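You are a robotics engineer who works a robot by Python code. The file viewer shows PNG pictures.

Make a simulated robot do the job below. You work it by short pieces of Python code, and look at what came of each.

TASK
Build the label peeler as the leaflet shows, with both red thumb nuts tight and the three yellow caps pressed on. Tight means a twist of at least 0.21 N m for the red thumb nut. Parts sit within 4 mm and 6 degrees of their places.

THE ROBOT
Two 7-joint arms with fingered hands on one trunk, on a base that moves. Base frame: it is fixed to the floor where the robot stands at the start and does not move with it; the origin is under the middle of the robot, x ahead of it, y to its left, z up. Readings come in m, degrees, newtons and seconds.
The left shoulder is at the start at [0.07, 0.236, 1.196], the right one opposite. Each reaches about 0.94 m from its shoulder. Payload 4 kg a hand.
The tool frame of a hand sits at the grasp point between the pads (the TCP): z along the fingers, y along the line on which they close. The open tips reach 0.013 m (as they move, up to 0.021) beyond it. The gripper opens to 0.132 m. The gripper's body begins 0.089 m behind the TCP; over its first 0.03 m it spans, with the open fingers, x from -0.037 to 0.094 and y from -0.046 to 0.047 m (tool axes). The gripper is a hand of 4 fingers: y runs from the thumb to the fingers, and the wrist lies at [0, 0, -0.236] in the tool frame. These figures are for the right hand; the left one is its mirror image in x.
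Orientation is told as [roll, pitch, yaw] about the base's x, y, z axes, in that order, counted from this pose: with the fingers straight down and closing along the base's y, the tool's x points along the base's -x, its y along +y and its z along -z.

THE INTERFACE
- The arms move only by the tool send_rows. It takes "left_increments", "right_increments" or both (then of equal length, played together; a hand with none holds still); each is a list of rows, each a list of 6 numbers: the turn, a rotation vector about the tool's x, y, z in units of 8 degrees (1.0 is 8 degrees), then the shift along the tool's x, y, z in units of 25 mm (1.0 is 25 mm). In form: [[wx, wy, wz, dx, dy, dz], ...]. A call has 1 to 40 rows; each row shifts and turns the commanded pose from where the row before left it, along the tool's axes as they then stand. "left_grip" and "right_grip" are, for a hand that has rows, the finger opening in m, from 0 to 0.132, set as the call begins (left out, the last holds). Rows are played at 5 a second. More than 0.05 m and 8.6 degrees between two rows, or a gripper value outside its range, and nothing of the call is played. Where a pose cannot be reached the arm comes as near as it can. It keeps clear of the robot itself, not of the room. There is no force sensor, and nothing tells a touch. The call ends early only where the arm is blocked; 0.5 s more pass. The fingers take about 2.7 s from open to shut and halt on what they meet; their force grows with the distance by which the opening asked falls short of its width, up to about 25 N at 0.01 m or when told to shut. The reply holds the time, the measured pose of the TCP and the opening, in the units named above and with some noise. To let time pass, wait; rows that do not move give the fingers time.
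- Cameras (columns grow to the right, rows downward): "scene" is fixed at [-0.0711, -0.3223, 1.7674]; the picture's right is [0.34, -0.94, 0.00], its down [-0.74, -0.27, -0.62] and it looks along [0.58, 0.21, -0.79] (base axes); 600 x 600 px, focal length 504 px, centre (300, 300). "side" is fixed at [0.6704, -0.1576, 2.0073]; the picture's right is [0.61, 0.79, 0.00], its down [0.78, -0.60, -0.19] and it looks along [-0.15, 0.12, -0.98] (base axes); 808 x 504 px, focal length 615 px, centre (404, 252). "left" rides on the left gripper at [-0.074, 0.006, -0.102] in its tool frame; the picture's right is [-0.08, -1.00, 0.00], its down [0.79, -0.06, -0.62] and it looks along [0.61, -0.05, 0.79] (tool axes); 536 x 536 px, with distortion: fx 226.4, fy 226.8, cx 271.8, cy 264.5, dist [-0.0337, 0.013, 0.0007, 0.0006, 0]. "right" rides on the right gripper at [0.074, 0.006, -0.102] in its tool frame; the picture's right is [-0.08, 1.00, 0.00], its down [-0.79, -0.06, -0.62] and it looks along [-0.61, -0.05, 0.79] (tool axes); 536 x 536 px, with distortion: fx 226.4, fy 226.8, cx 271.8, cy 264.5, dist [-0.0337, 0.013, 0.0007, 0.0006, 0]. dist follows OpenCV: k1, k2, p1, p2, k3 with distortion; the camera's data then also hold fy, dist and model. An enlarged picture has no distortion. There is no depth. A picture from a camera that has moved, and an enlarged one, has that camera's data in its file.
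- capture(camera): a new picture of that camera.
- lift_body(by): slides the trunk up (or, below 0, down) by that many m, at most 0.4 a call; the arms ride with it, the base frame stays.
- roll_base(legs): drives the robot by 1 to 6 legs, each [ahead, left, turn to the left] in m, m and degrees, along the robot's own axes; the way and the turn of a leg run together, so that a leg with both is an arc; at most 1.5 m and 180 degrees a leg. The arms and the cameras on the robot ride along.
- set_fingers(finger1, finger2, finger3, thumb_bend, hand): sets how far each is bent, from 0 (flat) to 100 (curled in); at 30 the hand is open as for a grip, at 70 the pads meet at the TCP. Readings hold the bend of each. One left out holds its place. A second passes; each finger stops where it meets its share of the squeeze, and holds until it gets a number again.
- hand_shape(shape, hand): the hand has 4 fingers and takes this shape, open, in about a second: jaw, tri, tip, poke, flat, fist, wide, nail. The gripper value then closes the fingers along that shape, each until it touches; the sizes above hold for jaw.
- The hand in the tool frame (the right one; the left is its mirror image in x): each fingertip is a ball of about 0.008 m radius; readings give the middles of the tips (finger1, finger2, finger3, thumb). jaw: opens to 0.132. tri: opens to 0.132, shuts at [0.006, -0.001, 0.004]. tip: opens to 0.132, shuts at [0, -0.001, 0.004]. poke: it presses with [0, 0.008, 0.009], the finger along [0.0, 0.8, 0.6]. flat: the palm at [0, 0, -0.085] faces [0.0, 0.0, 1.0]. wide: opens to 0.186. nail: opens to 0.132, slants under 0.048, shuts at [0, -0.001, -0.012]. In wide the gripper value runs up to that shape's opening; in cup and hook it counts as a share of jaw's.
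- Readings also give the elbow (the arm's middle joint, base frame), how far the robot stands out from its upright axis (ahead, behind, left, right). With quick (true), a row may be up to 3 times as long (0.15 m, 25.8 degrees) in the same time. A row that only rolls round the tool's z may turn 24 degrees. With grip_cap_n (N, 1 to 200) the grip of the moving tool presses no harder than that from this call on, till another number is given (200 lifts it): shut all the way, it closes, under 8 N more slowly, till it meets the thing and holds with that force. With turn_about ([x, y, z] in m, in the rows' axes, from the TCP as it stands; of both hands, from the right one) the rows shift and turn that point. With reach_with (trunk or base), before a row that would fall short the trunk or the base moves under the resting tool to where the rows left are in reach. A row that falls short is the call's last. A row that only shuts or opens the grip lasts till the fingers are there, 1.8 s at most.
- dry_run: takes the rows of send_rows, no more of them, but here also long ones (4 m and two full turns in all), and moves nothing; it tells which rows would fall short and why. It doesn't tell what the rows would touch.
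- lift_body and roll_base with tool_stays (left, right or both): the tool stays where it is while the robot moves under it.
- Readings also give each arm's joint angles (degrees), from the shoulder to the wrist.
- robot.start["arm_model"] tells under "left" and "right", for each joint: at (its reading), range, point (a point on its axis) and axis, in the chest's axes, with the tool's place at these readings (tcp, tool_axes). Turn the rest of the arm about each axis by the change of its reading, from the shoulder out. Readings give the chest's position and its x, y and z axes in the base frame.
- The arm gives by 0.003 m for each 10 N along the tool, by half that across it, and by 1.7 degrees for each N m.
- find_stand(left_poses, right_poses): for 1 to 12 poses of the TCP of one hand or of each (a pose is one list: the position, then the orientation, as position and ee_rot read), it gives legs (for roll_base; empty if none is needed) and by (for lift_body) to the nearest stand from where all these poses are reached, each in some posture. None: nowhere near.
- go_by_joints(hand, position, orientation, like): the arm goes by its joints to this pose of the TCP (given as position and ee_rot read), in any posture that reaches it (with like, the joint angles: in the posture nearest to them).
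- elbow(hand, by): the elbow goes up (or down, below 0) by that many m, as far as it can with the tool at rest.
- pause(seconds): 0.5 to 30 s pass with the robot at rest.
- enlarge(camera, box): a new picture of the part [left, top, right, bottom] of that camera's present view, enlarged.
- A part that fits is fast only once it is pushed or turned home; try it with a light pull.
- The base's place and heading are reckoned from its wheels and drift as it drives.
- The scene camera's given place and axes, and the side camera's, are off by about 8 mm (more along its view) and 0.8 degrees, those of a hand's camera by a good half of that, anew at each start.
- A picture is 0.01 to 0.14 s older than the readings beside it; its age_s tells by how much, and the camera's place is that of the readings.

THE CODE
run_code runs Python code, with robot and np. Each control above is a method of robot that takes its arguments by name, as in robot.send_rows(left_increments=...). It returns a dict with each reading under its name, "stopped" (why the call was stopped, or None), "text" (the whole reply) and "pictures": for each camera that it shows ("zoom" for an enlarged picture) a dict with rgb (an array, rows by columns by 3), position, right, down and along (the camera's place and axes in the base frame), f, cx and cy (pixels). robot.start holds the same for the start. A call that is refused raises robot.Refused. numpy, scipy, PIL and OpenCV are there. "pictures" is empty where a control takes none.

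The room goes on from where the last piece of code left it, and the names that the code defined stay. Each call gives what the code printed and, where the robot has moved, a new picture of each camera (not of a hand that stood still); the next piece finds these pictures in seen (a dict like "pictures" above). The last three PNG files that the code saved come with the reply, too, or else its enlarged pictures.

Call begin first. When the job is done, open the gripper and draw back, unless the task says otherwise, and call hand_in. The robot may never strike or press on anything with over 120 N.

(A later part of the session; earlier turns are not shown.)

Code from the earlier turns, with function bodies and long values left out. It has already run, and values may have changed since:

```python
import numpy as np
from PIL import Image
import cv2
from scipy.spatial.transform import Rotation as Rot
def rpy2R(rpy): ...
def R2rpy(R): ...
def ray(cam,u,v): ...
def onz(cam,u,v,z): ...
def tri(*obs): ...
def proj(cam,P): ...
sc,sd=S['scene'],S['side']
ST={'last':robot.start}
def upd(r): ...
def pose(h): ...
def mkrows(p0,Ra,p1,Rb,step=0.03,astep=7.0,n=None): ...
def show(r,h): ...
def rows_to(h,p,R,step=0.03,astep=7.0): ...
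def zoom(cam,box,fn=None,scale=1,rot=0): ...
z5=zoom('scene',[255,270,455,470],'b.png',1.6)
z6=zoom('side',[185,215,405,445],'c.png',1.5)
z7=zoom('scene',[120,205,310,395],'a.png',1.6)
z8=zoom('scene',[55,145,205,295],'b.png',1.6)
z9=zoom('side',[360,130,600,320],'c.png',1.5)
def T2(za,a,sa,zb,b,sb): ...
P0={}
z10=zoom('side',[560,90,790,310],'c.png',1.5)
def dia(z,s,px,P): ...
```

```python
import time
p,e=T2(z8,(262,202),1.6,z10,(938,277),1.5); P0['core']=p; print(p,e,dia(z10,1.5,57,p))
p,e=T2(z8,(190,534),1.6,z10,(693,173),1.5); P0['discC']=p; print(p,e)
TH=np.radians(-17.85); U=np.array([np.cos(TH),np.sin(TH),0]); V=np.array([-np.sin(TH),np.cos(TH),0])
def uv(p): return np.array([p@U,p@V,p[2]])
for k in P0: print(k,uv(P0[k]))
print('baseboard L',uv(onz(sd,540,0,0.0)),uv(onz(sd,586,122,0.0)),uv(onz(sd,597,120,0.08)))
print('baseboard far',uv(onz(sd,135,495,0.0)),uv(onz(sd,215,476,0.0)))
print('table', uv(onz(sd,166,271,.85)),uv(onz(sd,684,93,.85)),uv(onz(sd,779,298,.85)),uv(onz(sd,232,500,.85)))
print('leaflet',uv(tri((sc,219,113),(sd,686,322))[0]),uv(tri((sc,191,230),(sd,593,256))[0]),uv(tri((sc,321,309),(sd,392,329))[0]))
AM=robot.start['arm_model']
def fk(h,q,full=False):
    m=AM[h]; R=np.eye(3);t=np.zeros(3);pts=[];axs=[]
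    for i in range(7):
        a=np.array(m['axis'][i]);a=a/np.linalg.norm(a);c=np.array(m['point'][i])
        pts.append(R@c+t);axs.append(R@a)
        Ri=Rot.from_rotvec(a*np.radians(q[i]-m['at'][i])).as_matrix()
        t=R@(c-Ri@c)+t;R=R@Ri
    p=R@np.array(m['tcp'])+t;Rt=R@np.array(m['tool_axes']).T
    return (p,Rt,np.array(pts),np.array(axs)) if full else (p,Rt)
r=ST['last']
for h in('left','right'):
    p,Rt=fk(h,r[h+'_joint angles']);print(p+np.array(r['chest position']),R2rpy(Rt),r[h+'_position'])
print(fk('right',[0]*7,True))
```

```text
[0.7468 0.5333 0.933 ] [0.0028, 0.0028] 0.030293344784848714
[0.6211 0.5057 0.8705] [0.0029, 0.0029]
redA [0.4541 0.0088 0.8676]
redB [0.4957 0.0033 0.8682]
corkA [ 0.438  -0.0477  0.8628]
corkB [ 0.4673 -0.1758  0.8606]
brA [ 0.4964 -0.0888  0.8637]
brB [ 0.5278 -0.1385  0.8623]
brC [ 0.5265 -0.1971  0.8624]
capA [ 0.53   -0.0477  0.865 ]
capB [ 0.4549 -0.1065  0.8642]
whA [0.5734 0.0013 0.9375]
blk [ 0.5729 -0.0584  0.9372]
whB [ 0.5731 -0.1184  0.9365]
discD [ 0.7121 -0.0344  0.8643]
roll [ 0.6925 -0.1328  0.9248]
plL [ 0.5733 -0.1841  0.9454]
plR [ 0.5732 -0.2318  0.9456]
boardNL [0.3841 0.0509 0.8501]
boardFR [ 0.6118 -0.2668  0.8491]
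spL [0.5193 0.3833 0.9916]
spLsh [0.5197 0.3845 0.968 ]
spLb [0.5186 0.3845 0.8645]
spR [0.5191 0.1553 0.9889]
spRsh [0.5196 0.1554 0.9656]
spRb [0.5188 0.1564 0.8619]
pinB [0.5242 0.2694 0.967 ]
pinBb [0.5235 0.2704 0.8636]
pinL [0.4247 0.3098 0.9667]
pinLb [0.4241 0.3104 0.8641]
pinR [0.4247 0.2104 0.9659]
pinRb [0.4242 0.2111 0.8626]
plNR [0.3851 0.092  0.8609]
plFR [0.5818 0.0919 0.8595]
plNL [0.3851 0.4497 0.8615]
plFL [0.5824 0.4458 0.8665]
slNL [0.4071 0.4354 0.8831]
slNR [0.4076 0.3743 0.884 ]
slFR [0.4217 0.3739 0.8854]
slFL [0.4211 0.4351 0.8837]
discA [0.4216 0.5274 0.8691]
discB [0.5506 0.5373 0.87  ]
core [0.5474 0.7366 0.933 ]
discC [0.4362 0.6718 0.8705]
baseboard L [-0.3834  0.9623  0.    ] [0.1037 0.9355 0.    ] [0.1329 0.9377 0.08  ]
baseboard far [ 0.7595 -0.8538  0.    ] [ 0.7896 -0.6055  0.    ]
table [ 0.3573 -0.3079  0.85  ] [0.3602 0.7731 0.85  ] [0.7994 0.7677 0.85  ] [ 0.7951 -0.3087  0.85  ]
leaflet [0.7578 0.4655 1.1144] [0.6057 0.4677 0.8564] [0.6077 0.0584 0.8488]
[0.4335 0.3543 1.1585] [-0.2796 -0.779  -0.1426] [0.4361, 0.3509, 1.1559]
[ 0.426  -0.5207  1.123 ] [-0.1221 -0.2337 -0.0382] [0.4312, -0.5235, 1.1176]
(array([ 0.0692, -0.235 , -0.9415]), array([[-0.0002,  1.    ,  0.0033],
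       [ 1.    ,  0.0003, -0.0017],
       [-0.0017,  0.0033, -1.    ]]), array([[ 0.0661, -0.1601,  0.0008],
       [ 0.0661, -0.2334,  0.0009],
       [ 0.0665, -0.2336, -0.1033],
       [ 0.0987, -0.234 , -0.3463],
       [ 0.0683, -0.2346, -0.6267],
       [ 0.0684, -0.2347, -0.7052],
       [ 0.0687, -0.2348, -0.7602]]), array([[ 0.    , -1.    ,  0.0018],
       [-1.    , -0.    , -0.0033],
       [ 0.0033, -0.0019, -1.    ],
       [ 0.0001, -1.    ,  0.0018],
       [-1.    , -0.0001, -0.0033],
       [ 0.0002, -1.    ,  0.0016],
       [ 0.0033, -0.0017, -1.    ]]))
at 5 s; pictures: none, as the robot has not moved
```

```python
from scipy.optimize import least_squares
def ik(h,p,R,q0,w=0.002,qref=None):
    rg=np.array(AM[h]['range']); qref=np.array(q0 if qref is None else qref,float)
    q=np.clip(np.array(q0,float),rg[:,0]+.1,rg[:,1]-.1)
    for it in range(60):
        pp,RR,pts,axs=fk(h,q,True)
        e=np.r_[p-pp,0.3*Rot.from_matrix(R@RR.T).as_rotvec()]
        J=np.vstack([np.cross(axs,pp-pts).T,0.3*axs.T])
        act=np.ones(7)
        for _ in range(3):
            Ja=J*act
            Ji=Ja.T@np.linalg.inv(Ja@Ja.T+1e-5*np.eye(6))
            dq=np.degrees(Ji@e)+(np.eye(7)-Ji@Ja)@((qref-q)*0.2*act)*(it<40)
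            bad=((q+dq<rg[:,0])|(q+dq>rg[:,1]))&(act>0)&((q<=rg[:,0]+.2)|(q>=rg[:,1]-.2))
            if not bad.any(): break
            act[bad]=0
        m=np.abs(dq).max()
        if m>20: dq*=20/m
        q=np.clip(q+dq,rg[:,0],rg[:,1])
        if m<0.01: break
    pp,RR,pts,axs=fk(h,q,True)
    err=np.linalg.norm(np.r_[p-pp,0.3*Rot.from_matrix(R@RR.T).as_rotvec()])
    return q,err,pts[3]
tg={'spLhi':(0.519,0.384,1.04),'spLlo':(0.519,0.384,0.89),'spRhi':(0.519,0.156,1.04),'pinLhi':(.424,.31,1.07),'pinRlo':(.424,.21,.88),'slot':(.414,.405,.95),'roll':(.69,-.133,.9),'discD':(.712,-.034,.86),'corkA':(.438,-.048,.86),'capC':(.46,-.24,.86),'corkAhi':(.438,-.048,1.07)}
for (u0,v0,zc) in [(0.05,0.2,1.2),(0.05,0.2,1.4),(0.1,0.25,1.3),(0.1,0.25,1.45)]:
  print(u0,v0,zc)
  for k,t in tg.items():
    p=np.array(t)-np.array([u0,v0,zc]); out=[]
    for q0 in ([30,20,-20,80,0,-90,0],[-7,120,3,96,-60,43,15]):
        q,e,el=ik('right',p,rpy2R([0,0,0]),q0); out.append((np.round(q).astype(int).tolist(),round(e,3),np.round(el+[u0,v0,zc],2).tolist()))
    print('  ',k,out)
```

```text
0.05 0.2 1.2
   spLhi [([-2, -1, -24, 123, -12, -115, -32], np.float64(0.398), [0.13, -0.01, 0.85]), ([-66, 147, 82, 111, -55, 26, 86], np.float64(0.227), [0.4, -0.2, 1.32])]
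   spLlo [([35, -23, -49, 79, 26, -115, -61], np.float64(0.042), [0.31, 0.12, 0.96]), ([-66, 147, 64, 116, -39, 16, 83], np.float64(0.247), [0.4, -0.2, 1.31])]
   spRhi [([-27, -1, -4, 139, -15, -115, -53], np.float64(0.405), [-0.01, -0.03, 0.88]), ([-66, 147, 88, 115, -84, 22, 85], np.float64(0.06), [0.4, -0.2, 1.33])]
   pinLhi [([-41, 18, -11, 144, -11, -115, -28], np.float64(0.57), [-0.08, -0.14, 0.93]), ([-66, 147, 105, 128, -84, 29, 103], np.float64(0.17), [0.39, -0.2, 1.33])]
   pinRlo [([-41, 13, -12, 142, -14, -115, -42], np.float64(0.374), [-0.08, -0.1, 0.92]), ([-66, 147, 65, 133, -55, 6, 99], np.float64(0.104), [0.4, -0.2, 1.31])]
   slot [([-31, 19, -21, 136, -11, -115, -20], np.float64(0.548), [-0.03, -0.14, 0.9]), ([-66, 147, 81, 140, -52, 0, 112], np.float64(0.239), [0.4, -0.2, 1.32])]
   roll [([34, 6, 6, 87, 5, -115, -103], np.float64(0.054), [0.34, -0.07, 0.93]), ([-66, 147, 43, 74, -61, 28, 41], np.float64(0.013), [0.4, -0.2, 1.3])]
   discD [([42, 1, -3, 74, 7, -115, -95], np.float64(0.007), [0.37, -0.04, 0.96]), ([-66, 147, 45, 86, -51, 20, 54], np.float64(0.064), [0.4, -0.2, 1.31])]
   corkA [([-19, 13, -6, 140, 19, -115, -96], np.float64(0.103), [0.03, -0.11, 0.87]), ([-48, 143, 27, 132, -44, 4, 79], np.float64(0.0), [0.35, -0.23, 1.37])]
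   capC [([-24, -4, 15, 132, 12, -115, -123], np.float64(0.251), [0.0, -0.02, 0.87]), ([-34, 121, 7, 116, -52, 11, 41], np.float64(0.0), [0.24, -0.33, 1.34])]
   corkAhi [([-32, 1, -4, 144, 4, -115, -87], np.float64(0.344), [-0.04, -0.04, 0.89]), ([-15, 142, 32, 132, -56, 39, 77], np.float64(0.0), [0.22, -0.23, 1.47])]
0.05 0.2 1.4
   spLhi [([32, -23, -48, 77, 23, -115, -59], np.float64(0.011), [0.3, 0.12, 1.15]), ([-66, 147, 58, 118, -34, 11, 82], np.float64(0.26), [0.4, -0.2, 1.51])]
   spLlo [([25, -23, -37, 62, -18, -95, -29], np.float64(0.005), [0.27, 0.12, 1.13]), ([-66, 147, 40, 121, -18, 1, 74], np.float64(0.324), [0.4, -0.21, 1.5])]
   spRhi [([5, -2, -22, 114, -1, -115, -64], np.float64(0.083), [0.18, -0.01, 1.06]), ([-66, 147, 55, 121, -51, 5, 84], np.float64(0.092), [0.4, -0.2, 1.51])]
   pinLhi [([-24, 11, -25, 131, -13, -115, -31], np.float64(0.358), [0.0, -0.09, 1.08]), ([-66, 147, 65, 133, -48, 4, 99], np.float64(0.179), [0.4, -0.2, 1.52])]
   pinRlo [([-2, -5, -31, 103, -19, -105, -41], np.float64(0.0), [0.13, 0.01, 1.06]), ([-66, 147, 29, 126, -19, -5, 73], np.float64(0.204), [0.4, -0.21, 1.5])]
   slot [([13, -23, -48, 82, -14, -109, -25], np.float64(0.0), [0.21, 0.12, 1.1]), ([-66, 147, 45, 125, -21, 4, 78], np.float64(0.309), [0.4, -0.2, 1.51])]
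   roll [([38, 9, 15, 53, -48, -93, -59], np.float64(0.0), [0.35, -0.09, 1.15]), ([-66, 147, 17, 90, -23, 15, 57], np.float64(0.105), [0.4, -0.21, 1.5])]
   discD [([43, 5, -2, 41, -39, -82, -53], np.float64(0.0), [0.37, -0.06, 1.17]), ([-66, 147, 17, 95, -14, 12, 59], np.float64(0.173), [0.4, -0.21, 1.5])]
   corkA [([-9, -8, 13, 112, -26, -103, -78], np.float64(0.0), [0.09, 0.01, 1.06]), ([-66, 147, 12, 122, -20, -8, 67], np.float64(0.075), [0.4, -0.22, 1.49])]
   capC [([8, -4, 45, 97, -40, -103, -96], np.float64(0.0), [0.19, -0.03, 1.06]), ([-66, 125, 11, 101, -32, 5, 39], np.float64(0.056), [0.32, -0.31, 1.46])]
   corkAhi [([-39, -9, 6, 144, -10, -115, -90], np.float64(0.252), [-0.08, 0.02, 1.11]), ([-46, 143, 27, 133, -45, 6, 79], np.float64(0.0), [0.34, -0.23, 1.58])]
0.1 0.25 1.3
   spLhi [([-17, 6, -23, 129, -14, -115, -32], np.float64(0.377), [0.09, -0.01, 0.96]), ([-66, 147, 75, 128, -53, 10, 100], np.float64(0.183), [0.45, -0.15, 1.42])]
   spLlo [([14, -21, -37, 92, -17, -115, -33], np.float64(0.008), [0.27, 0.16, 1.0]), ([-66, 147, 51, 122, -31, 6, 80], np.float64(0.238), [0.45, -0.15, 1.41])]
   spRhi [([-30, 13, -17, 144, 3, -115, -64], np.float64(0.276), [0.03, -0.05, 0.99]), ([-66, 147, 72, 125, -72, 14, 92], np.float64(0.022), [0.45, -0.15, 1.42])]
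   pinLhi [([-45, 25, -16, 144, -11, -115, -29], np.float64(0.48), [-0.04, -0.12, 1.05]), ([-66, 147, 84, 138, -63, 16, 111], np.float64(0.121), [0.45, -0.15, 1.42])]
   pinRlo [([-13, 10, -35, 130, 3, -115, -53], np.float64(0.075), [0.11, -0.03, 0.96]), ([-66, 147, 45, 138, -42, -7, 93], np.float64(0.108), [0.45, -0.15, 1.41])]
   slot [([-35, 25, -26, 136, -10, -115, -19], np.float64(0.475), [0.01, -0.12, 1.02]), ([-66, 147, 69, 144, -48, -9, 109], np.float64(0.23), [0.45, -0.15, 1.42])]
   roll [([32, 3, 24, 82, -24, -115, -91], np.float64(0.0), [0.37, -0.02, 1.02]), ([-66, 147, 22, 83, -37, 26, 50], np.float64(0.007), [0.45, -0.16, 1.4])]
   discD [([31, -2, 17, 77, -32, -109, -73], np.float64(0.0), [0.37, 0.02, 1.02]), ([-66, 147, 27, 93, -34, 16, 58], np.float64(0.063), [0.45, -0.16, 1.4])]
   corkA [([-18, -6, 14, 133, -3, -115, -103], np.float64(0.031), [0.09, 0.05, 0.96]), ([-62, 134, 20, 131, -39, -13, 67], np.float64(0.0), [0.4, -0.22, 1.39])]
   capC [([-1, 2, 37, 115, 6, -115, -134], np.float64(0.028), [0.18, -0.02, 0.95]), ([-42, 110, 1, 111, -46, 0, 29], np.float64(0.0), [0.27, -0.31, 1.37])]
   corkAhi [([-31, -5, 4, 144, 3, -115, -102], np.float64(0.237), [0.01, 0.04, 0.99]), ([-17, 132, 19, 143, -55, 20, 73], np.float64(0.0), [0.27, -0.23, 1.52])]
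0.1 0.25 1.45
   spLhi [([14, -21, -37, 92, -17, -115, -33], np.float64(0.008), [0.27, 0.16, 1.15]), ([-66, 147, 51, 122, -31, 6, 80], np.float64(0.238), [0.45, -0.15, 1.56])]
   spLlo [([15, -15, -40, 72, -23, -93, -25], np.float64(0.0), [0.28, 0.12, 1.14]), ([-66, 147, 45, 131, -34, -11, 84], np.float64(0.311), [0.45, -0.15, 1.56])]
   spRhi [([-5, 2, -19, 122, -2, -115, -68], np.float64(0.067), [0.16, 0.02, 1.1]), ([-66, 147, 45, 126, -45, -1, 84], np.float64(0.072), [0.45, -0.15, 1.56])]
   pinLhi [([-12, 13, -44, 128, 3, -115, -40], np.float64(0.179), [0.12, -0.04, 1.11]), ([-66, 147, 57, 138, -45, -2, 99], np.float64(0.16), [0.45, -0.15, 1.56])]
   pinRlo [([-11, 3, -28, 108, -23, -97, -39], np.float64(0.0), [0.13, 0.02, 1.1]), ([-66, 147, 17, 131, -11, -11, 69], np.float64(0.205), [0.45, -0.16, 1.55])]
   slot [([4, -13, -51, 93, -16, -106, -22], np.float64(0.0), [0.21, 0.12, 1.12]), ([-66, 147, 39, 133, -21, -7, 80], np.float64(0.29), [0.45, -0.16, 1.55])]
   roll [([32, 15, 15, 53, -60, -85, -50], np.float64(0.0), [0.37, -0.08, 1.19]), ([-66, 147, 7, 94, -15, 12, 57], np.float64(0.111), [0.45, -0.17, 1.54])]
   discD [([34, 11, -1, 46, -47, -77, -49], np.float64(0.0), [0.38, -0.05, 1.19]), ([-66, 147, 8, 98, -8, 8, 59], np.float64(0.174), [0.45, -0.17, 1.54])]
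   corkA [([-14, -10, 26, 109, -42, -94, -75], np.float64(0.0), [0.11, 0.06, 1.11]), ([-66, 147, 0, 123, -10, -11, 62], np.float64(0.102), [0.44, -0.17, 1.54])]
   capC [([6, 1, 56, 88, -61, -95, -84], np.float64(0.0), [0.22, -0.02, 1.11]), ([-66, 133, -12, 98, -8, 8, 43], np.float64(0.089), [0.39, -0.24, 1.52])]
   corkAhi [([-23, 9, 3, 141, 19, -115, -106], np.float64(0.056), [0.06, -0.04, 1.12]), ([-49, 133, 18, 137, -44, -6, 70], np.float64(0.0), [0.37, -0.23, 1.59])]
at 5 s; pictures: none, as the robot has not moved
```

```python
def rotv(a,th):
    a=np.array(a,float);a/=np.linalg.norm(a);return Rot.from_rotvec(np.radians(th)[:,None]*a).as_matrix()
def wsample(tdir,N=600000,seed=0):
    rng=np.random.default_rng(seed); rg=np.array(AM['right']['range'])
    q=rng.uniform(rg[:4,0],rg[:4,1],(N,4))
    R=rotv([0,-1,0],q[:,0])@rotv([-1,0,0],q[:,1])@rotv([0,0,-1],q[:,2])
    el=np.array([0.066,-0.2334,0])+R@np.array([0.0315,0,-0.3473])
    R=R@rotv([0,-1,0],q[:,3])
    w5=el+R@np.array([-0.0315,0,-0.2803])
    d=np.einsum('nji,j->ni',R,np.array(tdir,float))
    # d = Rx(-q5) Ry(-q6) (0,0,-1) = (sin q6, -sin q5 cos q6, -cos q5 cos q6)
    s=np.where(d[:,2]<0,1,-1); q5=np.arctan2(-d[:,1]*s,-d[:,2]*s); q6=np.arctan2(d[:,0],s*np.hypot(d[:,1],d[:,2]))
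    w6=w5+np.einsum('nij,nj->ni',R,np.stack([0*q5,-np.sin(q5),-np.cos(q5)],1)*0.0785)
    p=w6+0.236*np.array(tdir)
    Q=np.c_[q,np.degrees(q5),np.degrees(q6)]
    mg=np.minimum(Q-rg[:6,0],rg[:6,1]-Q).min(1)
    ok=mg>0
    return Q[ok],p[ok],el[ok],mg[ok]
Q,Pw,El,Mg=wsample([0,0,-1],2000000)
print(fk('right',list(Q[0])+[0]),Pw[0])
def wmap(Q,Pw,El,Mg,zs):
    rows=[]
    for fam in (0,1):
        ims=[]
        for z in zs:
            m=(np.abs(Pw[:,2]-z)<0.025)&((Q[:,5]<-20) if fam==0 else (Q[:,5]>=-20))
            G=np.zeros((32,48))
            i=((0.8-Pw[m,0])/0.025).astype(int); j=((0.4-Pw[m,1])/0.025).astype(int)
            k=(i>=0)&(i<32)&(j>=0)&(j<48)
            np.maximum.at(G,(i[k],j[k]),Mg[m][k]+3)
            im=cv2.applyColorMap(np.clip(G*7,0,255).astype(np.uint8),cv2.COLORMAP_VIRIDIS)[...,::-1]
            im=np.ascontiguousarray(cv2.resize(im,None,fx=7,fy=7,interpolation=0))
            im[::28]=90;im[:,::28]=90;im[:,112]=255
            cv2.putText(im,f'z{z} fam{fam}',(3,215),0,0.5,(255,255,255)); ims.append(im)
        rows.append(np.vstack(ims))
    return np.hstack(rows)
Image.fromarray(wmap(Q,Pw,El,Mg,[-0.05,-0.15,-0.25,-0.35,-0.45,-0.55])).save('a.png')
```

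```text
(array([ 0.6375, -0.5203, -0.3602]), array([[-0.9812,  0.193 ,  0.0032],
       [ 0.193 ,  0.9812, -0.0019],
       [-0.0035, -0.0013, -1.    ]])) [ 0.6363 -0.5195 -0.3633]
at 5 s; pictures: a.png
```

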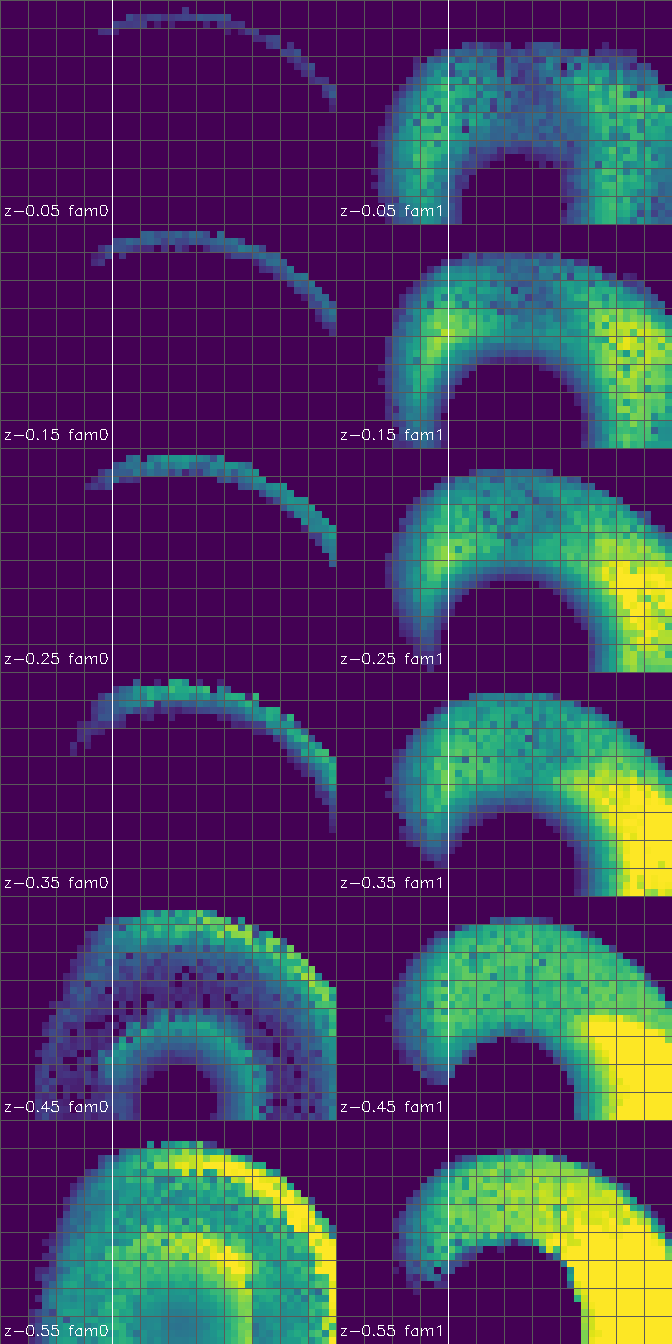

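```python
r=upd(robot.lift_body(by=0.12)); print(r['left_position'],r['right_position'],r['stopped'])
r=upd(robot.roll_base(legs=[[0,0,-17.65],[0.04,0.245,0]])); print(r['text'])
```

```text
[0.4368, 0.3519, 1.2744] [0.4286, -0.5236, 1.2387] None
t: 10.4
left_position: [0.6376, 0.4148, 1.2748]
left_ee_rot: [-0.2, -0.4, -18.3]
left_finger_gap: 0.1318
left_shape: jaw
left_bend: [30.0, 30.0, 30.0, 30.0]
left_fingertips: [[-0.0229, 0.0737, 0.0048], [-0.0006, 0.0733, 0.0047], [0.0233, 0.0742, 0.0051], [-0.0009, -0.0758, 0.0038]]
left_joint angles: [166.6, 43.9, -146.6, 109.2, -84.0, 45.9, -138.6]
left_elbow: [0.4081, 0.6082, 1.5626]
right_position: [0.3567, -0.4129, 1.2387]
right_ee_rot: [0.0, 0.1, -18.4]
right_finger_gap: 0.1323
right_shape: jaw
right_bend: [30.0, 30.0, 30.0, 30.0]
right_fingertips: [[0.0226, 0.0742, 0.0055], [-0.0003, 0.0737, 0.0043], [-0.0234, 0.0743, 0.0054], [-0.0005, -0.0744, 0.003]]
right_joint angles: [-6.8, 135.0, 3.2, 96.1, -77.7, 43.6, 15.2]
right_elbow: [0.0872, -0.2806, 1.5546]
trunk travel left (down, up): [-0.793, 0.147]
robot x, y, heading: [0.1136, 0.2143, -18.5]
stands out: [0.537, 0.288, 0.549, 0.608]
chest position: [0.1163, 0.2161, 1.3138]
chest axes: [[0.9495, -0.3137, -0.0028], [0.3137, 0.9495, -0.0004], [0.0028, -0.0004, 1.0]]
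at 10 s; pictures: scene, right, left, side
```

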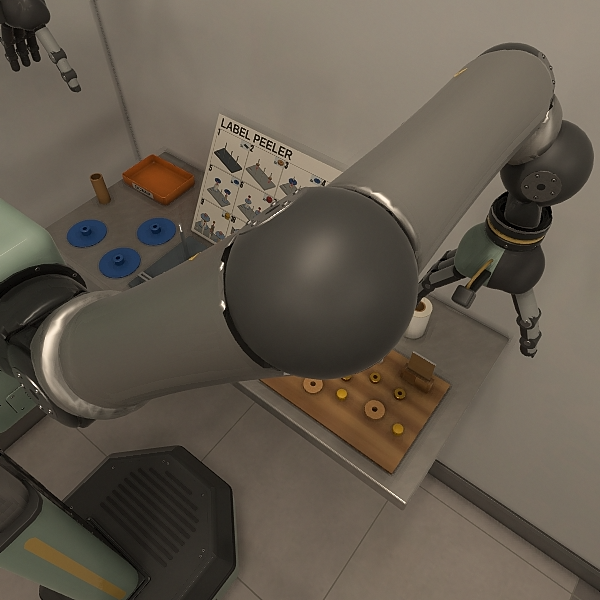

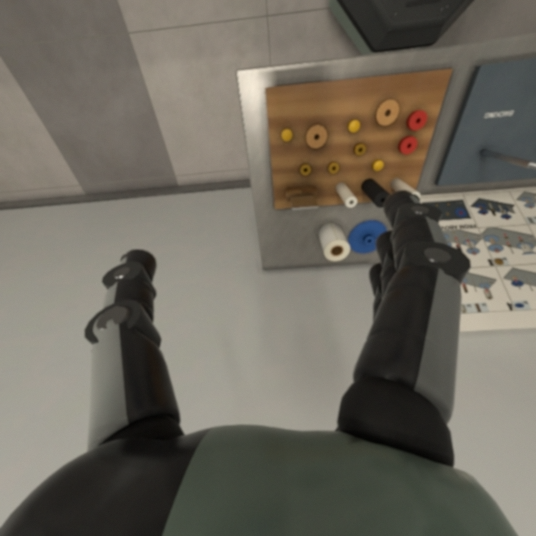

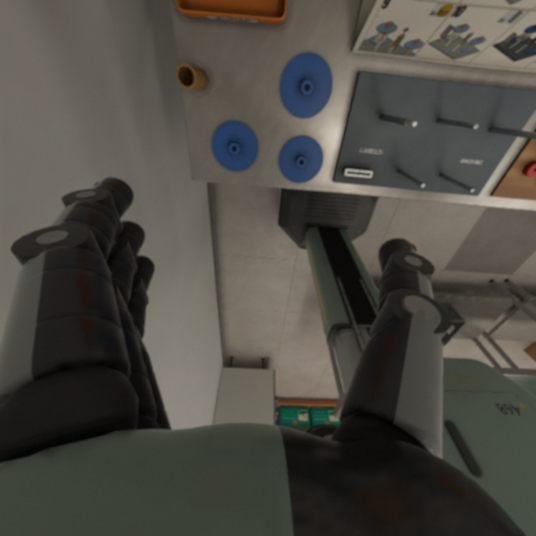

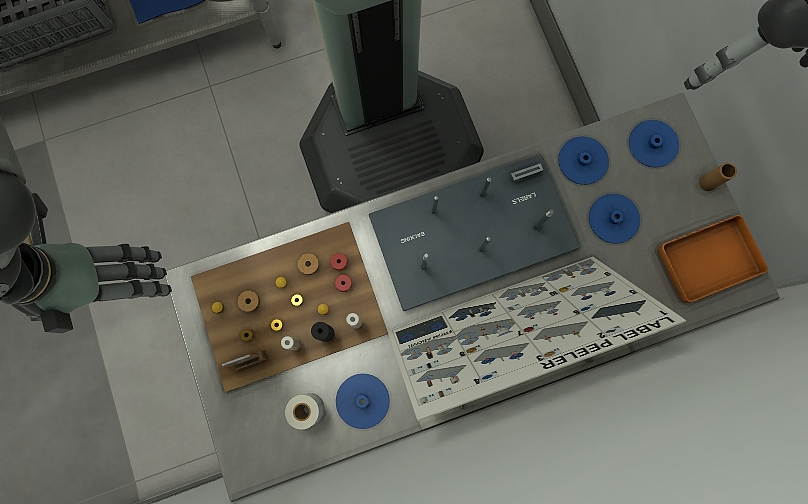

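```python
RT=np.c_[U,V,[0,0,1]]   # table axes -> base
def B(p): return RT@np.array(p,float)
def RB(yaw=0,pitch=0,roll=0): return RT@rpy2R([roll,pitch,yaw])
def chest():
    r=ST['last']; return np.array(r['chest position']),np.array(r['chest axes']).T
print(chest()[1])
def ikb(h,p,R,q0,dz=0,qref=None):
    c,A=chest(); A=A.T if A[1,0]>0 else A
    c=c+[0,0,dz]
    q,e,el=ik(h,A.T@(p-c),A.T@R,q0,qref=qref); return q,e,uv(A@el+c)
def margin(h,q):
    rg=np.array(AM[h]['range']); return np.minimum(q-rg[:,0],rg[:,1]-q)[:6].min()
def best(h,p,R,dz=0):
    c,A=chest(); A=A.T if A[1,0]>0 else A
    pr=A.T@(p-c-[0,0,dz]); 
    if h=='left': pr=pr*[1,-1,1]
    d=np.linalg.norm(Pw-pr,axis=1); out=[]
    for br in (0,1):
        m=np.where((d<0.02)&(Q[:,5]>-60)&((Q[:,1]>90)==br))[0]
        if len(m): i=m[np.argmax(Mg[m])]; out.append((np.round(Q[i]).astype(int).tolist(),int(Mg[i])))
        else: out.append(None)
    return out
for dz in (0,0.1):
  print('dz',dz)
  for k,t in tg.items(): print(k,best('right',B(t),None,dz))
  for k,t in {'discA':(.42,.527,.86),'discB':(.55,.537,.86),'discC':(.436,.672,.86),'discChi':(.436,.672,1.03),'core':(.547,.737,.92),'corehi':(.547,.737,1.07),'spL':(.519,.384,1.03),'spR':(.519,.156,1.07)}.items(): print('L',k,best('left',B(t),None,dz))
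```

```text
[[ 0.9495  0.3137  0.0028]
 [-0.3137  0.9495 -0.0004]
 [-0.0028 -0.0004  1.    ]]
dz 0
spLhi [([107, -14, -107, 75, -74, 22], 9), None]
spLlo [([84, -13, -106, 64, -74, 1], 9), None]
spRhi [([122, 16, -125, 107, -58, 22], 22), None]
pinLhi [([121, 1, -110, 111, -60, 22], 23), None]
pinRlo [([97, 8, -123, 114, -58, -6], 24), None]
slot [([99, -14, -107, 91, -71, 8], 8), None]
roll [([91, 28, -124, 49, -64, 22], 19), None]
discD [([86, 16, -125, 41, -62, 24], 21), None]
corkA [([92, 56, -125, 120, -60, -15], 21), ([-64, 143, 19, 124, -33, -8], 2)]
capC [([96, 72, -123, 99, -63, -2], 21), ([-55, 123, 6, 106, -34, 5], 11)]
corkAhi [([136, 56, -133, 129, -73, 17], 10), ([-41, 127, 41, 130, -67, 16], 13)]
L discA [([92, 56, -125, 120, -60, -15], 21), ([-62, 143, 20, 126, -35, -7], 4)]
L discB [([96, 46, -126, 95, -59, 2], 21), None]
L discC [([90, 78, -120, 110, -62, -10], 22), ([-52, 130, -1, 114, -28, 2], 14)]
L discChi [([134, -5, 130, 122, 40, 22], 17), ([-19, 123, -2, 121, -55, 15], 23)]
L core [([100, 1, 119, 86, 61, 12], 22), ([-55, 136, 2, 92, -28, 23], 10)]
L corehi [([122, 0, 124, 94, 54, 30], 22), ([-41, 123, 27, 88, -72, 25], 11)]
L spL [([120, 31, -124, 115, -64, 15], 20), None]
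L spR [([128, -4, -122, 97, -51, 33], 18), None]
dz 0.1
spLhi [([98, -14, -113, 75, -68, 13], 8), None]
spLlo [([70, -18, -106, 51, -70, -9], 5), None]
spRhi [([105, 21, -120, 106, -62, 6], 21), None]
pinLhi [([116, -7, -122, 111, -49, 13], 16), None]
pinRlo [([83, 8, -126, 99, -54, -12], 20), None]
slot [([87, -20, -117, 82, -64, 1], 3), None]
roll [([77, 25, -117, 35, -60, 19], 23), None]
discD [([73, -3, 117, 22, 62, 18], 19), None]
corkA [([71, 53, -113, 105, -54, -20], 29), None]
capC [([74, 70, -114, 90, -51, -6], 33), None]
corkAhi [([116, 60, -131, 127, -68, 0], 15), ([-48, 133, 30, 130, -54, 5], 14)]
L discA [([70, 58, -113, 108, -54, -22], 30), None]
L discB [([74, 41, -111, 79, -57, -6], 27), None]
L discC [([63, 70, -103, 100, -53, -15], 30), None]
L discChi [([110, -5, 129, 116, 48, 3], 17), ([-36, 112, 10, 118, -57, 4], 25)]
L core [([83, 63, -116, 77, -58, 4], 25), None]
L corehi [([105, 0, 117, 86, 63, 16], 20), ([-43, 130, 8, 95, -46, 25], 17)]
L spL [([108, 26, -127, 108, -58, 7], 20), None]
L spR [([106, -5, -114, 89, -65, 16], 18), None]
at 10 s; pictures: none, as the robot has not moved
```

```python
p=B([0.48,0.02,1.17]);R=RB(0)
q,e,el=ikb('right',p,R,[130,35,-130,110,-70,25,60]);print(q,e,el)
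r=upd(robot.go_by_joints(hand='right',position=p.tolist(),orientation=R2rpy(R).tolist(),like=q.tolist())); print(r['text'])
```

```text
[ 140.8059   41.7293 -123.0472  121.2532  -74.3519   32.7462   72.7526] 4.4936090217900785e-06 [ 0.2952 -0.2051  1.5188]
t: 17.0
left_position: [0.6372, 0.4144, 1.2751]
left_ee_rot: [-0.2, -0.4, -18.4]
left_finger_gap: 0.1318
left_shape: jaw
left_bend: [30.0, 30.0, 30.0, 30.0]
left_fingertips: [[-0.0229, 0.0737, 0.0048], [-0.0006, 0.0733, 0.0047], [0.0233, 0.0742, 0.0051], [-0.0009, -0.0758, 0.0038]]
left_joint angles: [166.6, 43.9, -146.5, 109.1, -84.2, 45.9, -138.7]
left_elbow: [0.4081, 0.6082, 1.5626]
right_position: [0.4625, -0.1283, 1.1695]
right_ee_rot: [0.0, 0.2, -17.8]
right_finger_gap: 0.1323
right_shape: jaw
right_bend: [30.0, 30.0, 30.0, 30.0]
right_fingertips: [[0.0226, 0.0742, 0.0055], [-0.0003, 0.0737, 0.0043], [-0.0234, 0.0743, 0.0054], [-0.0005, -0.0744, 0.003]]
right_joint angles: [141.8, 41.4, -123.3, 121.8, -73.9, 33.3, 73.5]
right_elbow: [0.2162, -0.2863, 1.5211]
trunk travel left (down, up): [-0.793, 0.147]
robot x, y, heading: [0.1135, 0.2142, -18.5]
stands out: [0.536, 0.288, 0.549, 0.525]
chest position: [0.1158, 0.2147, 1.3128]
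chest axes: [[0.9494, -0.3139, -0.0028], [0.3139, 0.9494, -0.0003], [0.0027, -0.0005, 1.0]]
at 17 s; pictures: scene, right, side
```

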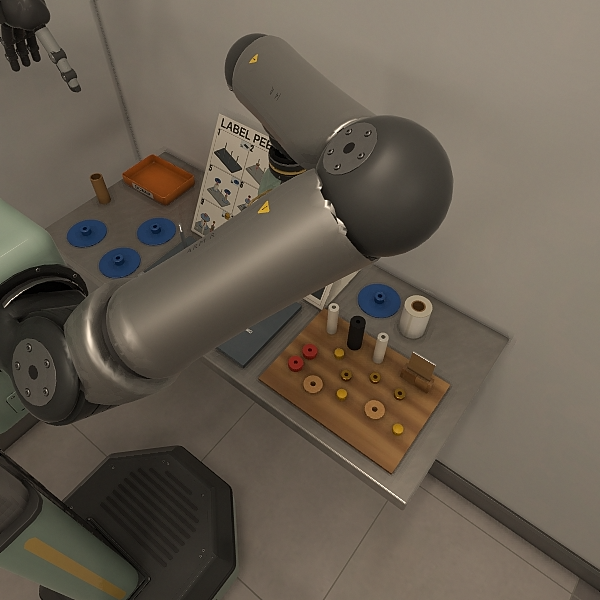

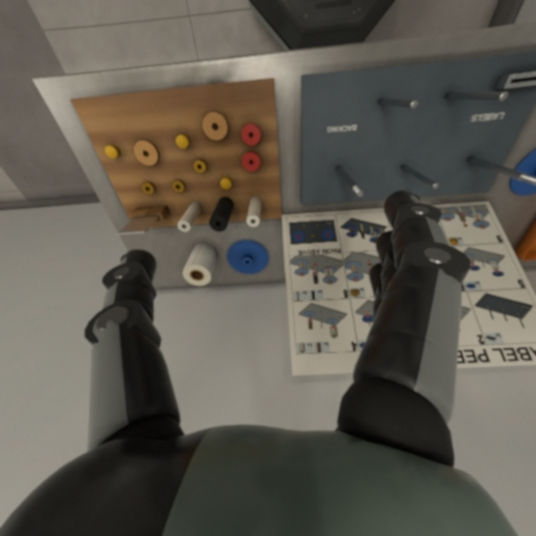

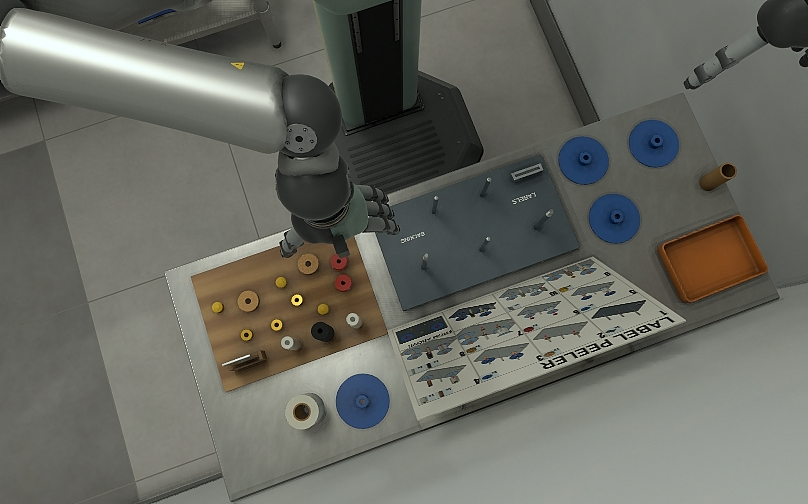

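```python
for i in range(4):
    r=robot.capture(camera='right'); c=r['pictures']['right']; print(c['position'],c['along'],c['right'],[k for k in r.keys()] if i==0 else '')
for i in range(4):
    r=upd(robot.pause(seconds=0.5)); print(r['right_position'],r['right_ee_rot'],r['right_joint angles'])
z=zoom('right',[200,100,290,190],'a.png'); print({k:v for k,v in z.items() if k!='rgb'},z['rgb'].shape)
z=zoom('right',[300,60,480,240],'b.png'); print({k:v for k,v in z.items() if k!='rgb'},z['rgb'].shape)
```

```text
[ 0.3941 -0.1     1.271 ] [ 0.5691 -0.2334 -0.7884] [ 0.3785  0.9255 -0.0007] ['stopped', 'text', 'taken', 'pictures']
[ 0.3941 -0.1     1.271 ] [ 0.5691 -0.2334 -0.7884] [ 0.3785  0.9255 -0.0007] 
[ 0.3941 -0.1     1.271 ] [ 0.5691 -0.2334 -0.7884] [ 0.3785  0.9255 -0.0007] 
[ 0.3941 -0.1     1.271 ] [ 0.5691 -0.2334 -0.7884] [ 0.3785  0.9255 -0.0007] 
[0.4625, -0.1283, 1.1695] [0.0, 0.2, -17.8] [141.8, 41.4, -123.3, 121.8, -73.9, 33.3, 73.5]
[0.4625, -0.1283, 1.1695] [0.0, 0.2, -17.8] [141.8, 41.4, -123.3, 121.8, -73.9, 33.3, 73.5]
[0.4625, -0.1283, 1.1695] [0.0, 0.2, -17.8] [141.8, 41.4, -123.3, 121.8, -73.9, 33.3, 73.5]
[0.4625, -0.1283, 1.1695] [0.0, 0.2, -17.8] [141.8, 41.4, -123.3, 121.8, -73.9, 33.3, 73.5]
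{'position': array([ 0.3941, -0.1   ,  1.2711]), 'right': array([ 0.3785,  0.9256, -0.0007]), 'down': array([ 0.73 , -0.298,  0.615]), 'along': array([ 0.569 , -0.2334, -0.7885]), 'f': 1310.2, 'cx': 426.5, 'cy': 968.0, 'age_s': 0.027} (536, 536, 3)
{'position': array([ 0.3941, -0.1   ,  1.2711]), 'right': array([ 0.3785,  0.9256, -0.0007]), 'down': array([ 0.73 , -0.298,  0.615]), 'along': array([ 0.569 , -0.2334, -0.7885]), 'f': 657.8, 'cx': -81.8, 'cy': 606.9, 'age_s': 0.027} (536, 536, 3)
at 19 s; pictures: scene, side, a.png, b.png
```

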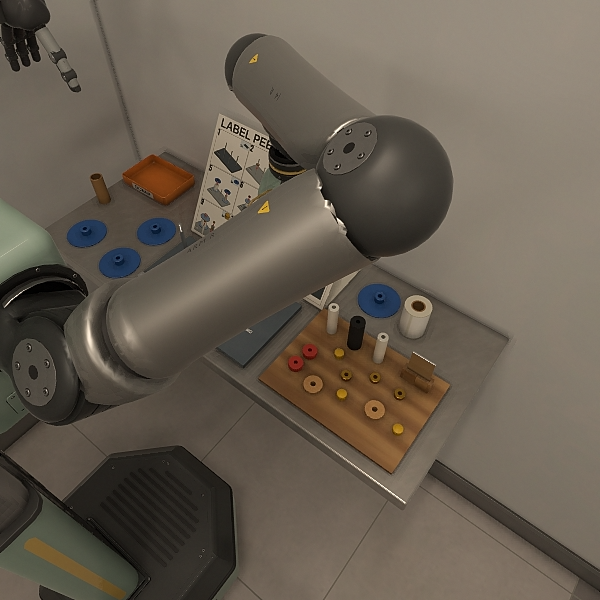

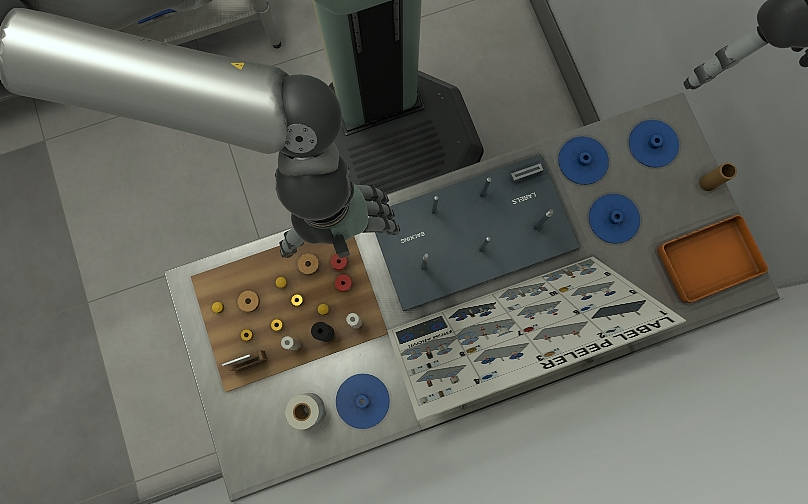

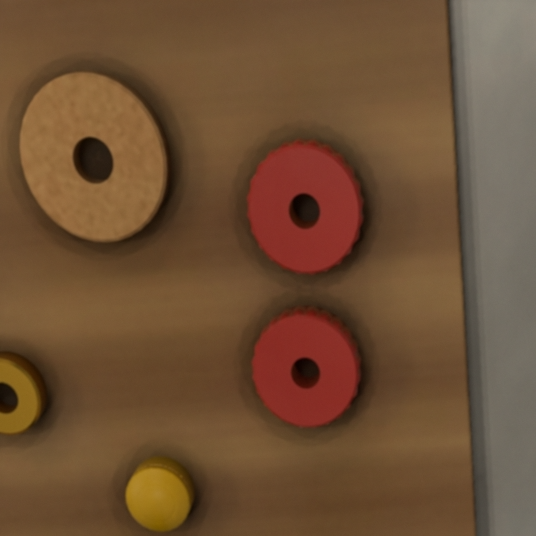

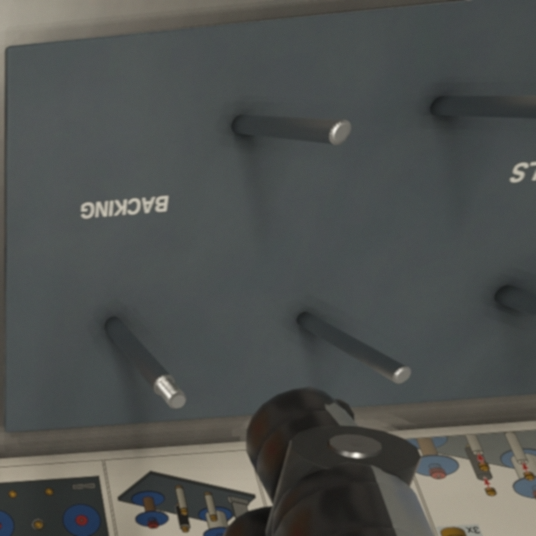

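```python
Z6=[0,0,0,0,0,0]
def grip(h,g,cap=None,n=1):
    kw={h+'_increments':[Z6]*n,h+'_grip':float(g)}
    if cap: kw['grip_cap_n']=cap
    return upd(robot.send_rows(**kw))
ims=[]
for sh in ('jaw','tri','tip','nail'):
    r=upd(robot.hand_shape(shape=sh,hand='right'))
    r=grip('right',0.03)
    print(sh,r['right_finger_gap'],r['right_bend'],r['right_fingertips'],r['right_position'],list(r['pictures'].keys()))
    a=zoom('right',[140,110,410,380])['rgb']; b=zoom('side',[270,150,430,280])['rgb']
    ims.append(np.vstack([a[:450],cv2.resize(b,(536,334))]))
Image.fromarray(np.hstack(ims[:2])).save('a.png');Image.fromarray(np.hstack(ims[2:])).save('b.png')
```

```text
jaw 0.0328 [61.0, 61.0, 61.0, 60.0] [[0.0229, 0.0233, 0.0049], [0.0002, 0.0228, 0.0051], [-0.0235, 0.0228, 0.0051], [0.0006, -0.0257, 0.0031]] [0.4625, -0.1283, 1.1695] []
tri 0.0303 [63.0, 63.0, 3.0, 60.0] [[0.0227, 0.0185, 0.0043], [0.0006, 0.0191, 0.0034], [-0.0236, 0.1008, -0.0106], [-0.0002, -0.0228, 0.002]] [0.4625, -0.1283, 1.1695] []
tip 0.0303 [0.0, 62.0, 1.0, 60.0] [[0.0228, 0.1033, -0.0118], [0.0006, 0.0207, 0.0045], [-0.0228, 0.1024, -0.0109], [0.0, -0.0255, 0.0034]] [0.4625, -0.1283, 1.1695] []
nail 0.0312 [2.0, 66.0, 2.0, 50.0] [[0.0229, 0.1012, -0.0113], [0.0001, 0.0227, -0.0111], [-0.0234, 0.1013, -0.0115], [-0.0001, -0.0257, -0.0123]] [0.4625, -0.1283, 1.1695] []
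at 34 s; pictures: scene, right, side, a.png, b.png
```

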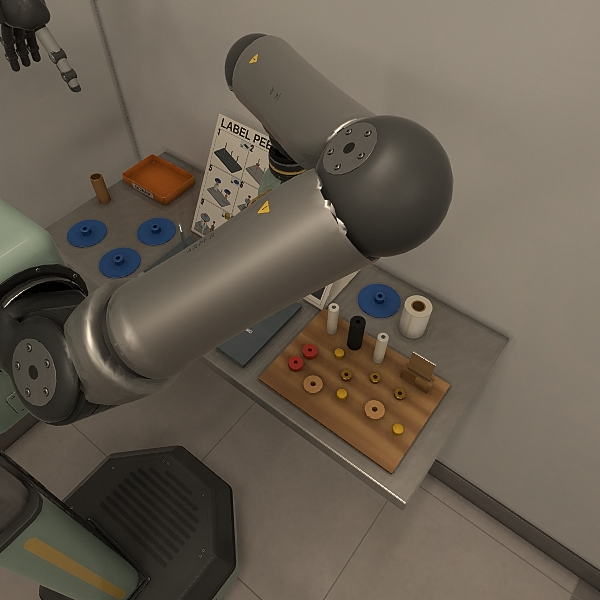

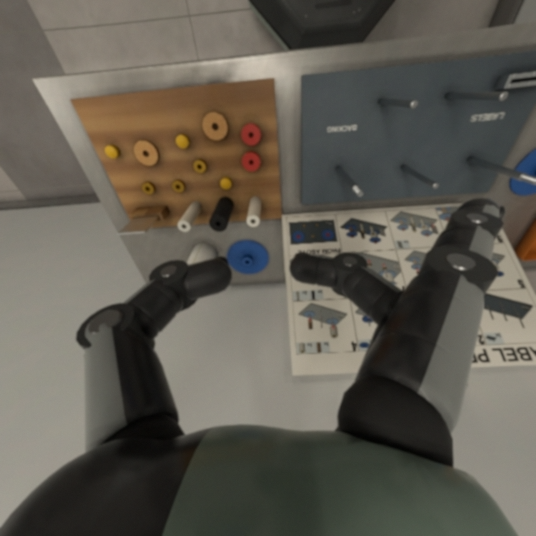

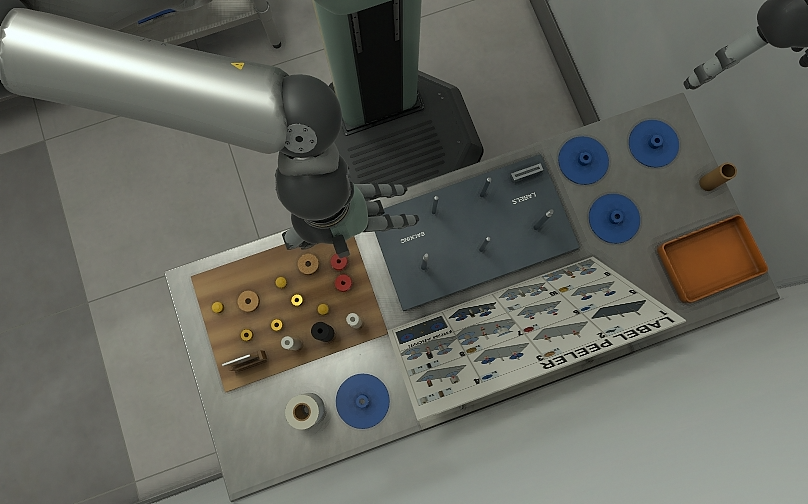

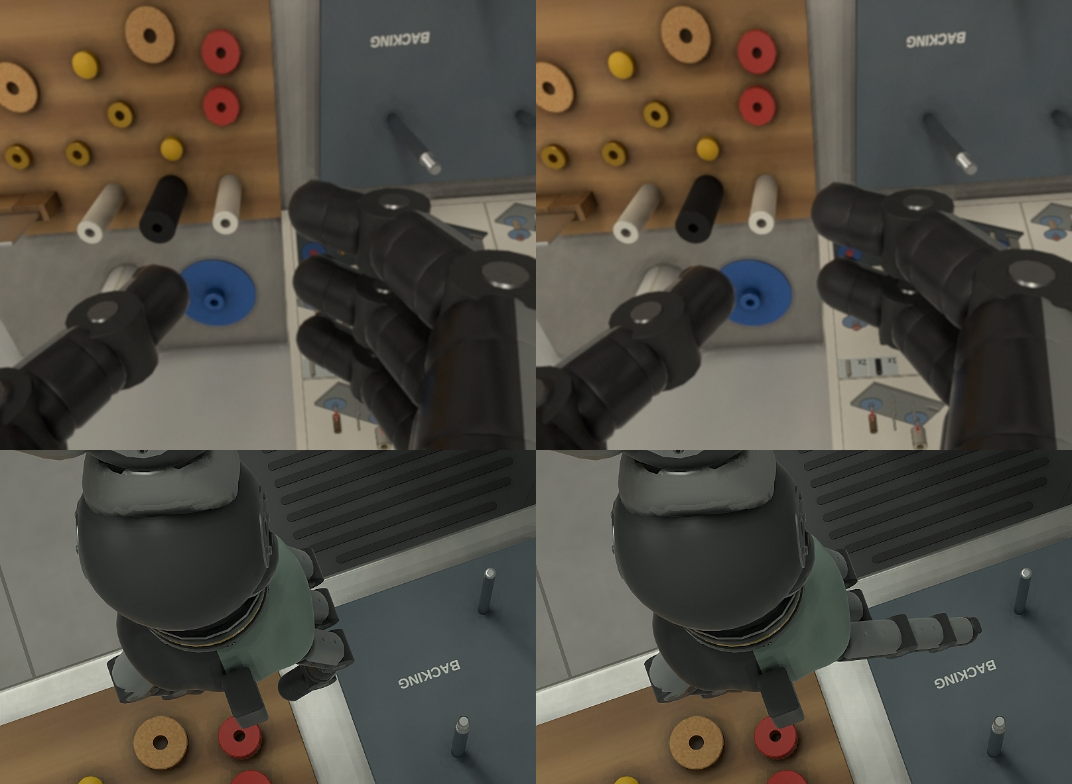

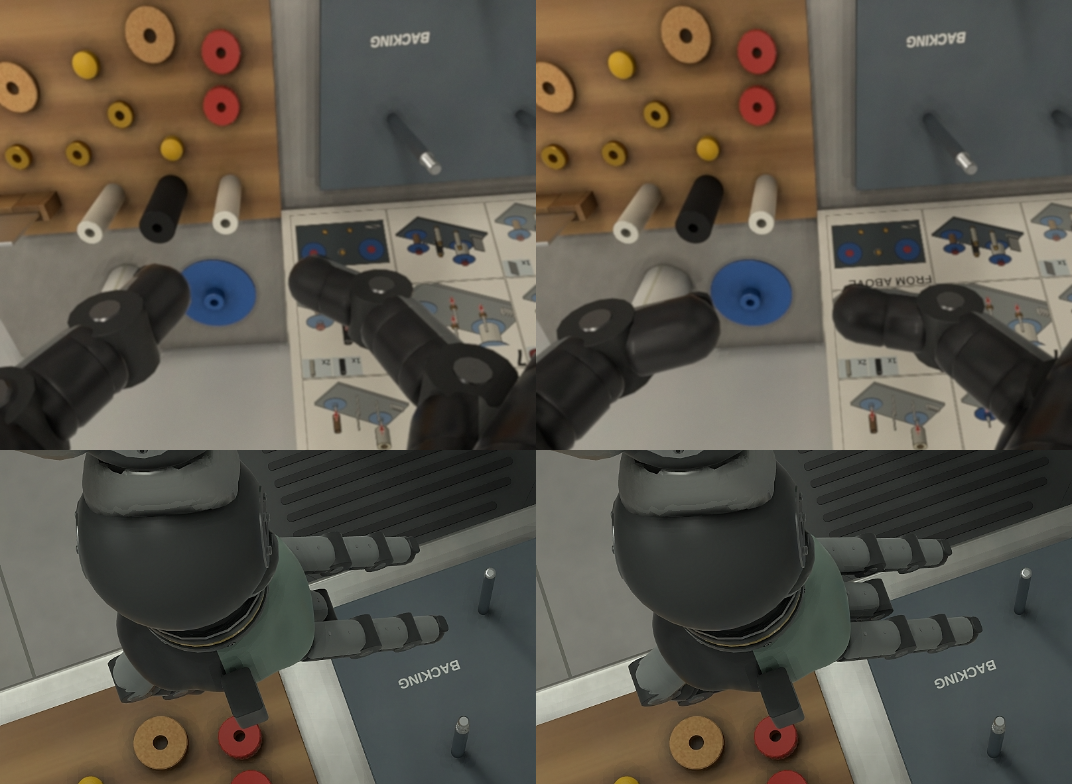

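```python
def Rt(yaw=0,pitch=0,roll=0): return rpy2R([roll,pitch,yaw])   # tool orientation in the table frame
def mpose(h):
    p,R=pose(h); return RT.T@p,RT.T@R
CMD={h:mpose(h) for h in ('left','right')}
CMD['right']=(np.array([0.48,0.02,1.17]),Rt(0))
LOG=[]
def go(h,p=None,R=None,d=None,step=0.03,astep=7.0,g=None,cap=None,settle=1,quiet=False,check=False):
    p0,Ra=CMD[h]
    p=p0.copy() if p is None else np.array(p,float)
    if d is not None: p=p+np.array(d,float)
    R=Ra if R is None else R
    rows=mkrows(p0,Ra,p,R,step,astep)+[Z6]*settle
    if check:
        t=robot.dry_run(**{h+'_increments':rows[:40]})['text']
        if 'fall short' in t: print('DRY:',t); raise RuntimeError('unreachable')
    while rows:
        kw={h+'_increments':rows[:40]}; rows=rows[40:]
        if g is not None: kw[h+'_grip']=float(g); g=None
        if cap: kw['grip_cap_n']=cap
        r=upd(robot.send_rows(**kw))
        if r['stopped'] or 'out of reach' in r['text']:
            print('!!',r['stopped'],[l for l in r['text'].split('\n') if 'reach' in l or 'block' in l]); CMD[h]=mpose(h); print(CMD[h][0]); raise RuntimeError('stopped')
    CMD[h]=(p,R); pm,Rm=mpose(h)
    er=np.degrees(Rot.from_matrix(Rm@R.T).as_rotvec())
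    LOG.append((h,p,R,pm,Rm))
    if not quiet: print(h,'t%.1f'%r['t'],'cmd',p,'err mm',np.round((pm-p)*1e3,1),'deg',np.round(er,1),'gap',r[h+'_finger_gap'],'q',np.round(r[h+'_joint angles']).astype(int).tolist())
    return r
def camT(c):
    d=dict(c)
    for k in('position','right','down','along'): d[k]=RT.T@np.array(c[k],float)
    return d
def cap_(h): return camT(robot.capture(camera=h)['pictures'][h])
def zat(cam,P,size=90,fn=None,scale=1,full=None):
    c=full or cap_(cam); u,v=proj(c,P); H,W=c['rgb'].shape[:2]; sy=size*H/W
    x0=np.clip(u-size/2,0,W-size); y0=np.clip(v-sy/2,0,H-sy)
    return camT(zoom(cam,[x0,y0,x0+size,y0+sy],fn,scale))
PT={k:uv(v) for k,v in P0.items()}
upd(robot.hand_shape(shape='jaw',hand='right'))
go('right',[0.50,0.16,1.12],check=True)
go('right',[0.50,0.16,1.04],check=True)
c=cap_('right')
ims=[zat('right',PT[k],90,full=c)['rgb'] for k in ('spR','pinR')]
Image.fromarray(np.hstack(ims)).save('a.png')
```

```text
right t36.2 cmd [0.5  0.16 1.12] err mm [-2.3 -1.7  1.1] deg [-0.1  0.2 -0. ] gap 0.1311 q [130, 21, -116, 114, -65, 29, 91]
right t37.7 cmd [0.5  0.16 1.04] err mm [-0.6  0.6 -0.7] deg [-0.1  0.2  0.1] gap 0.1311 q [121, 19, -121, 115, -60, 19, 92]
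at 38 s; pictures: scene, right, side, a.png
```

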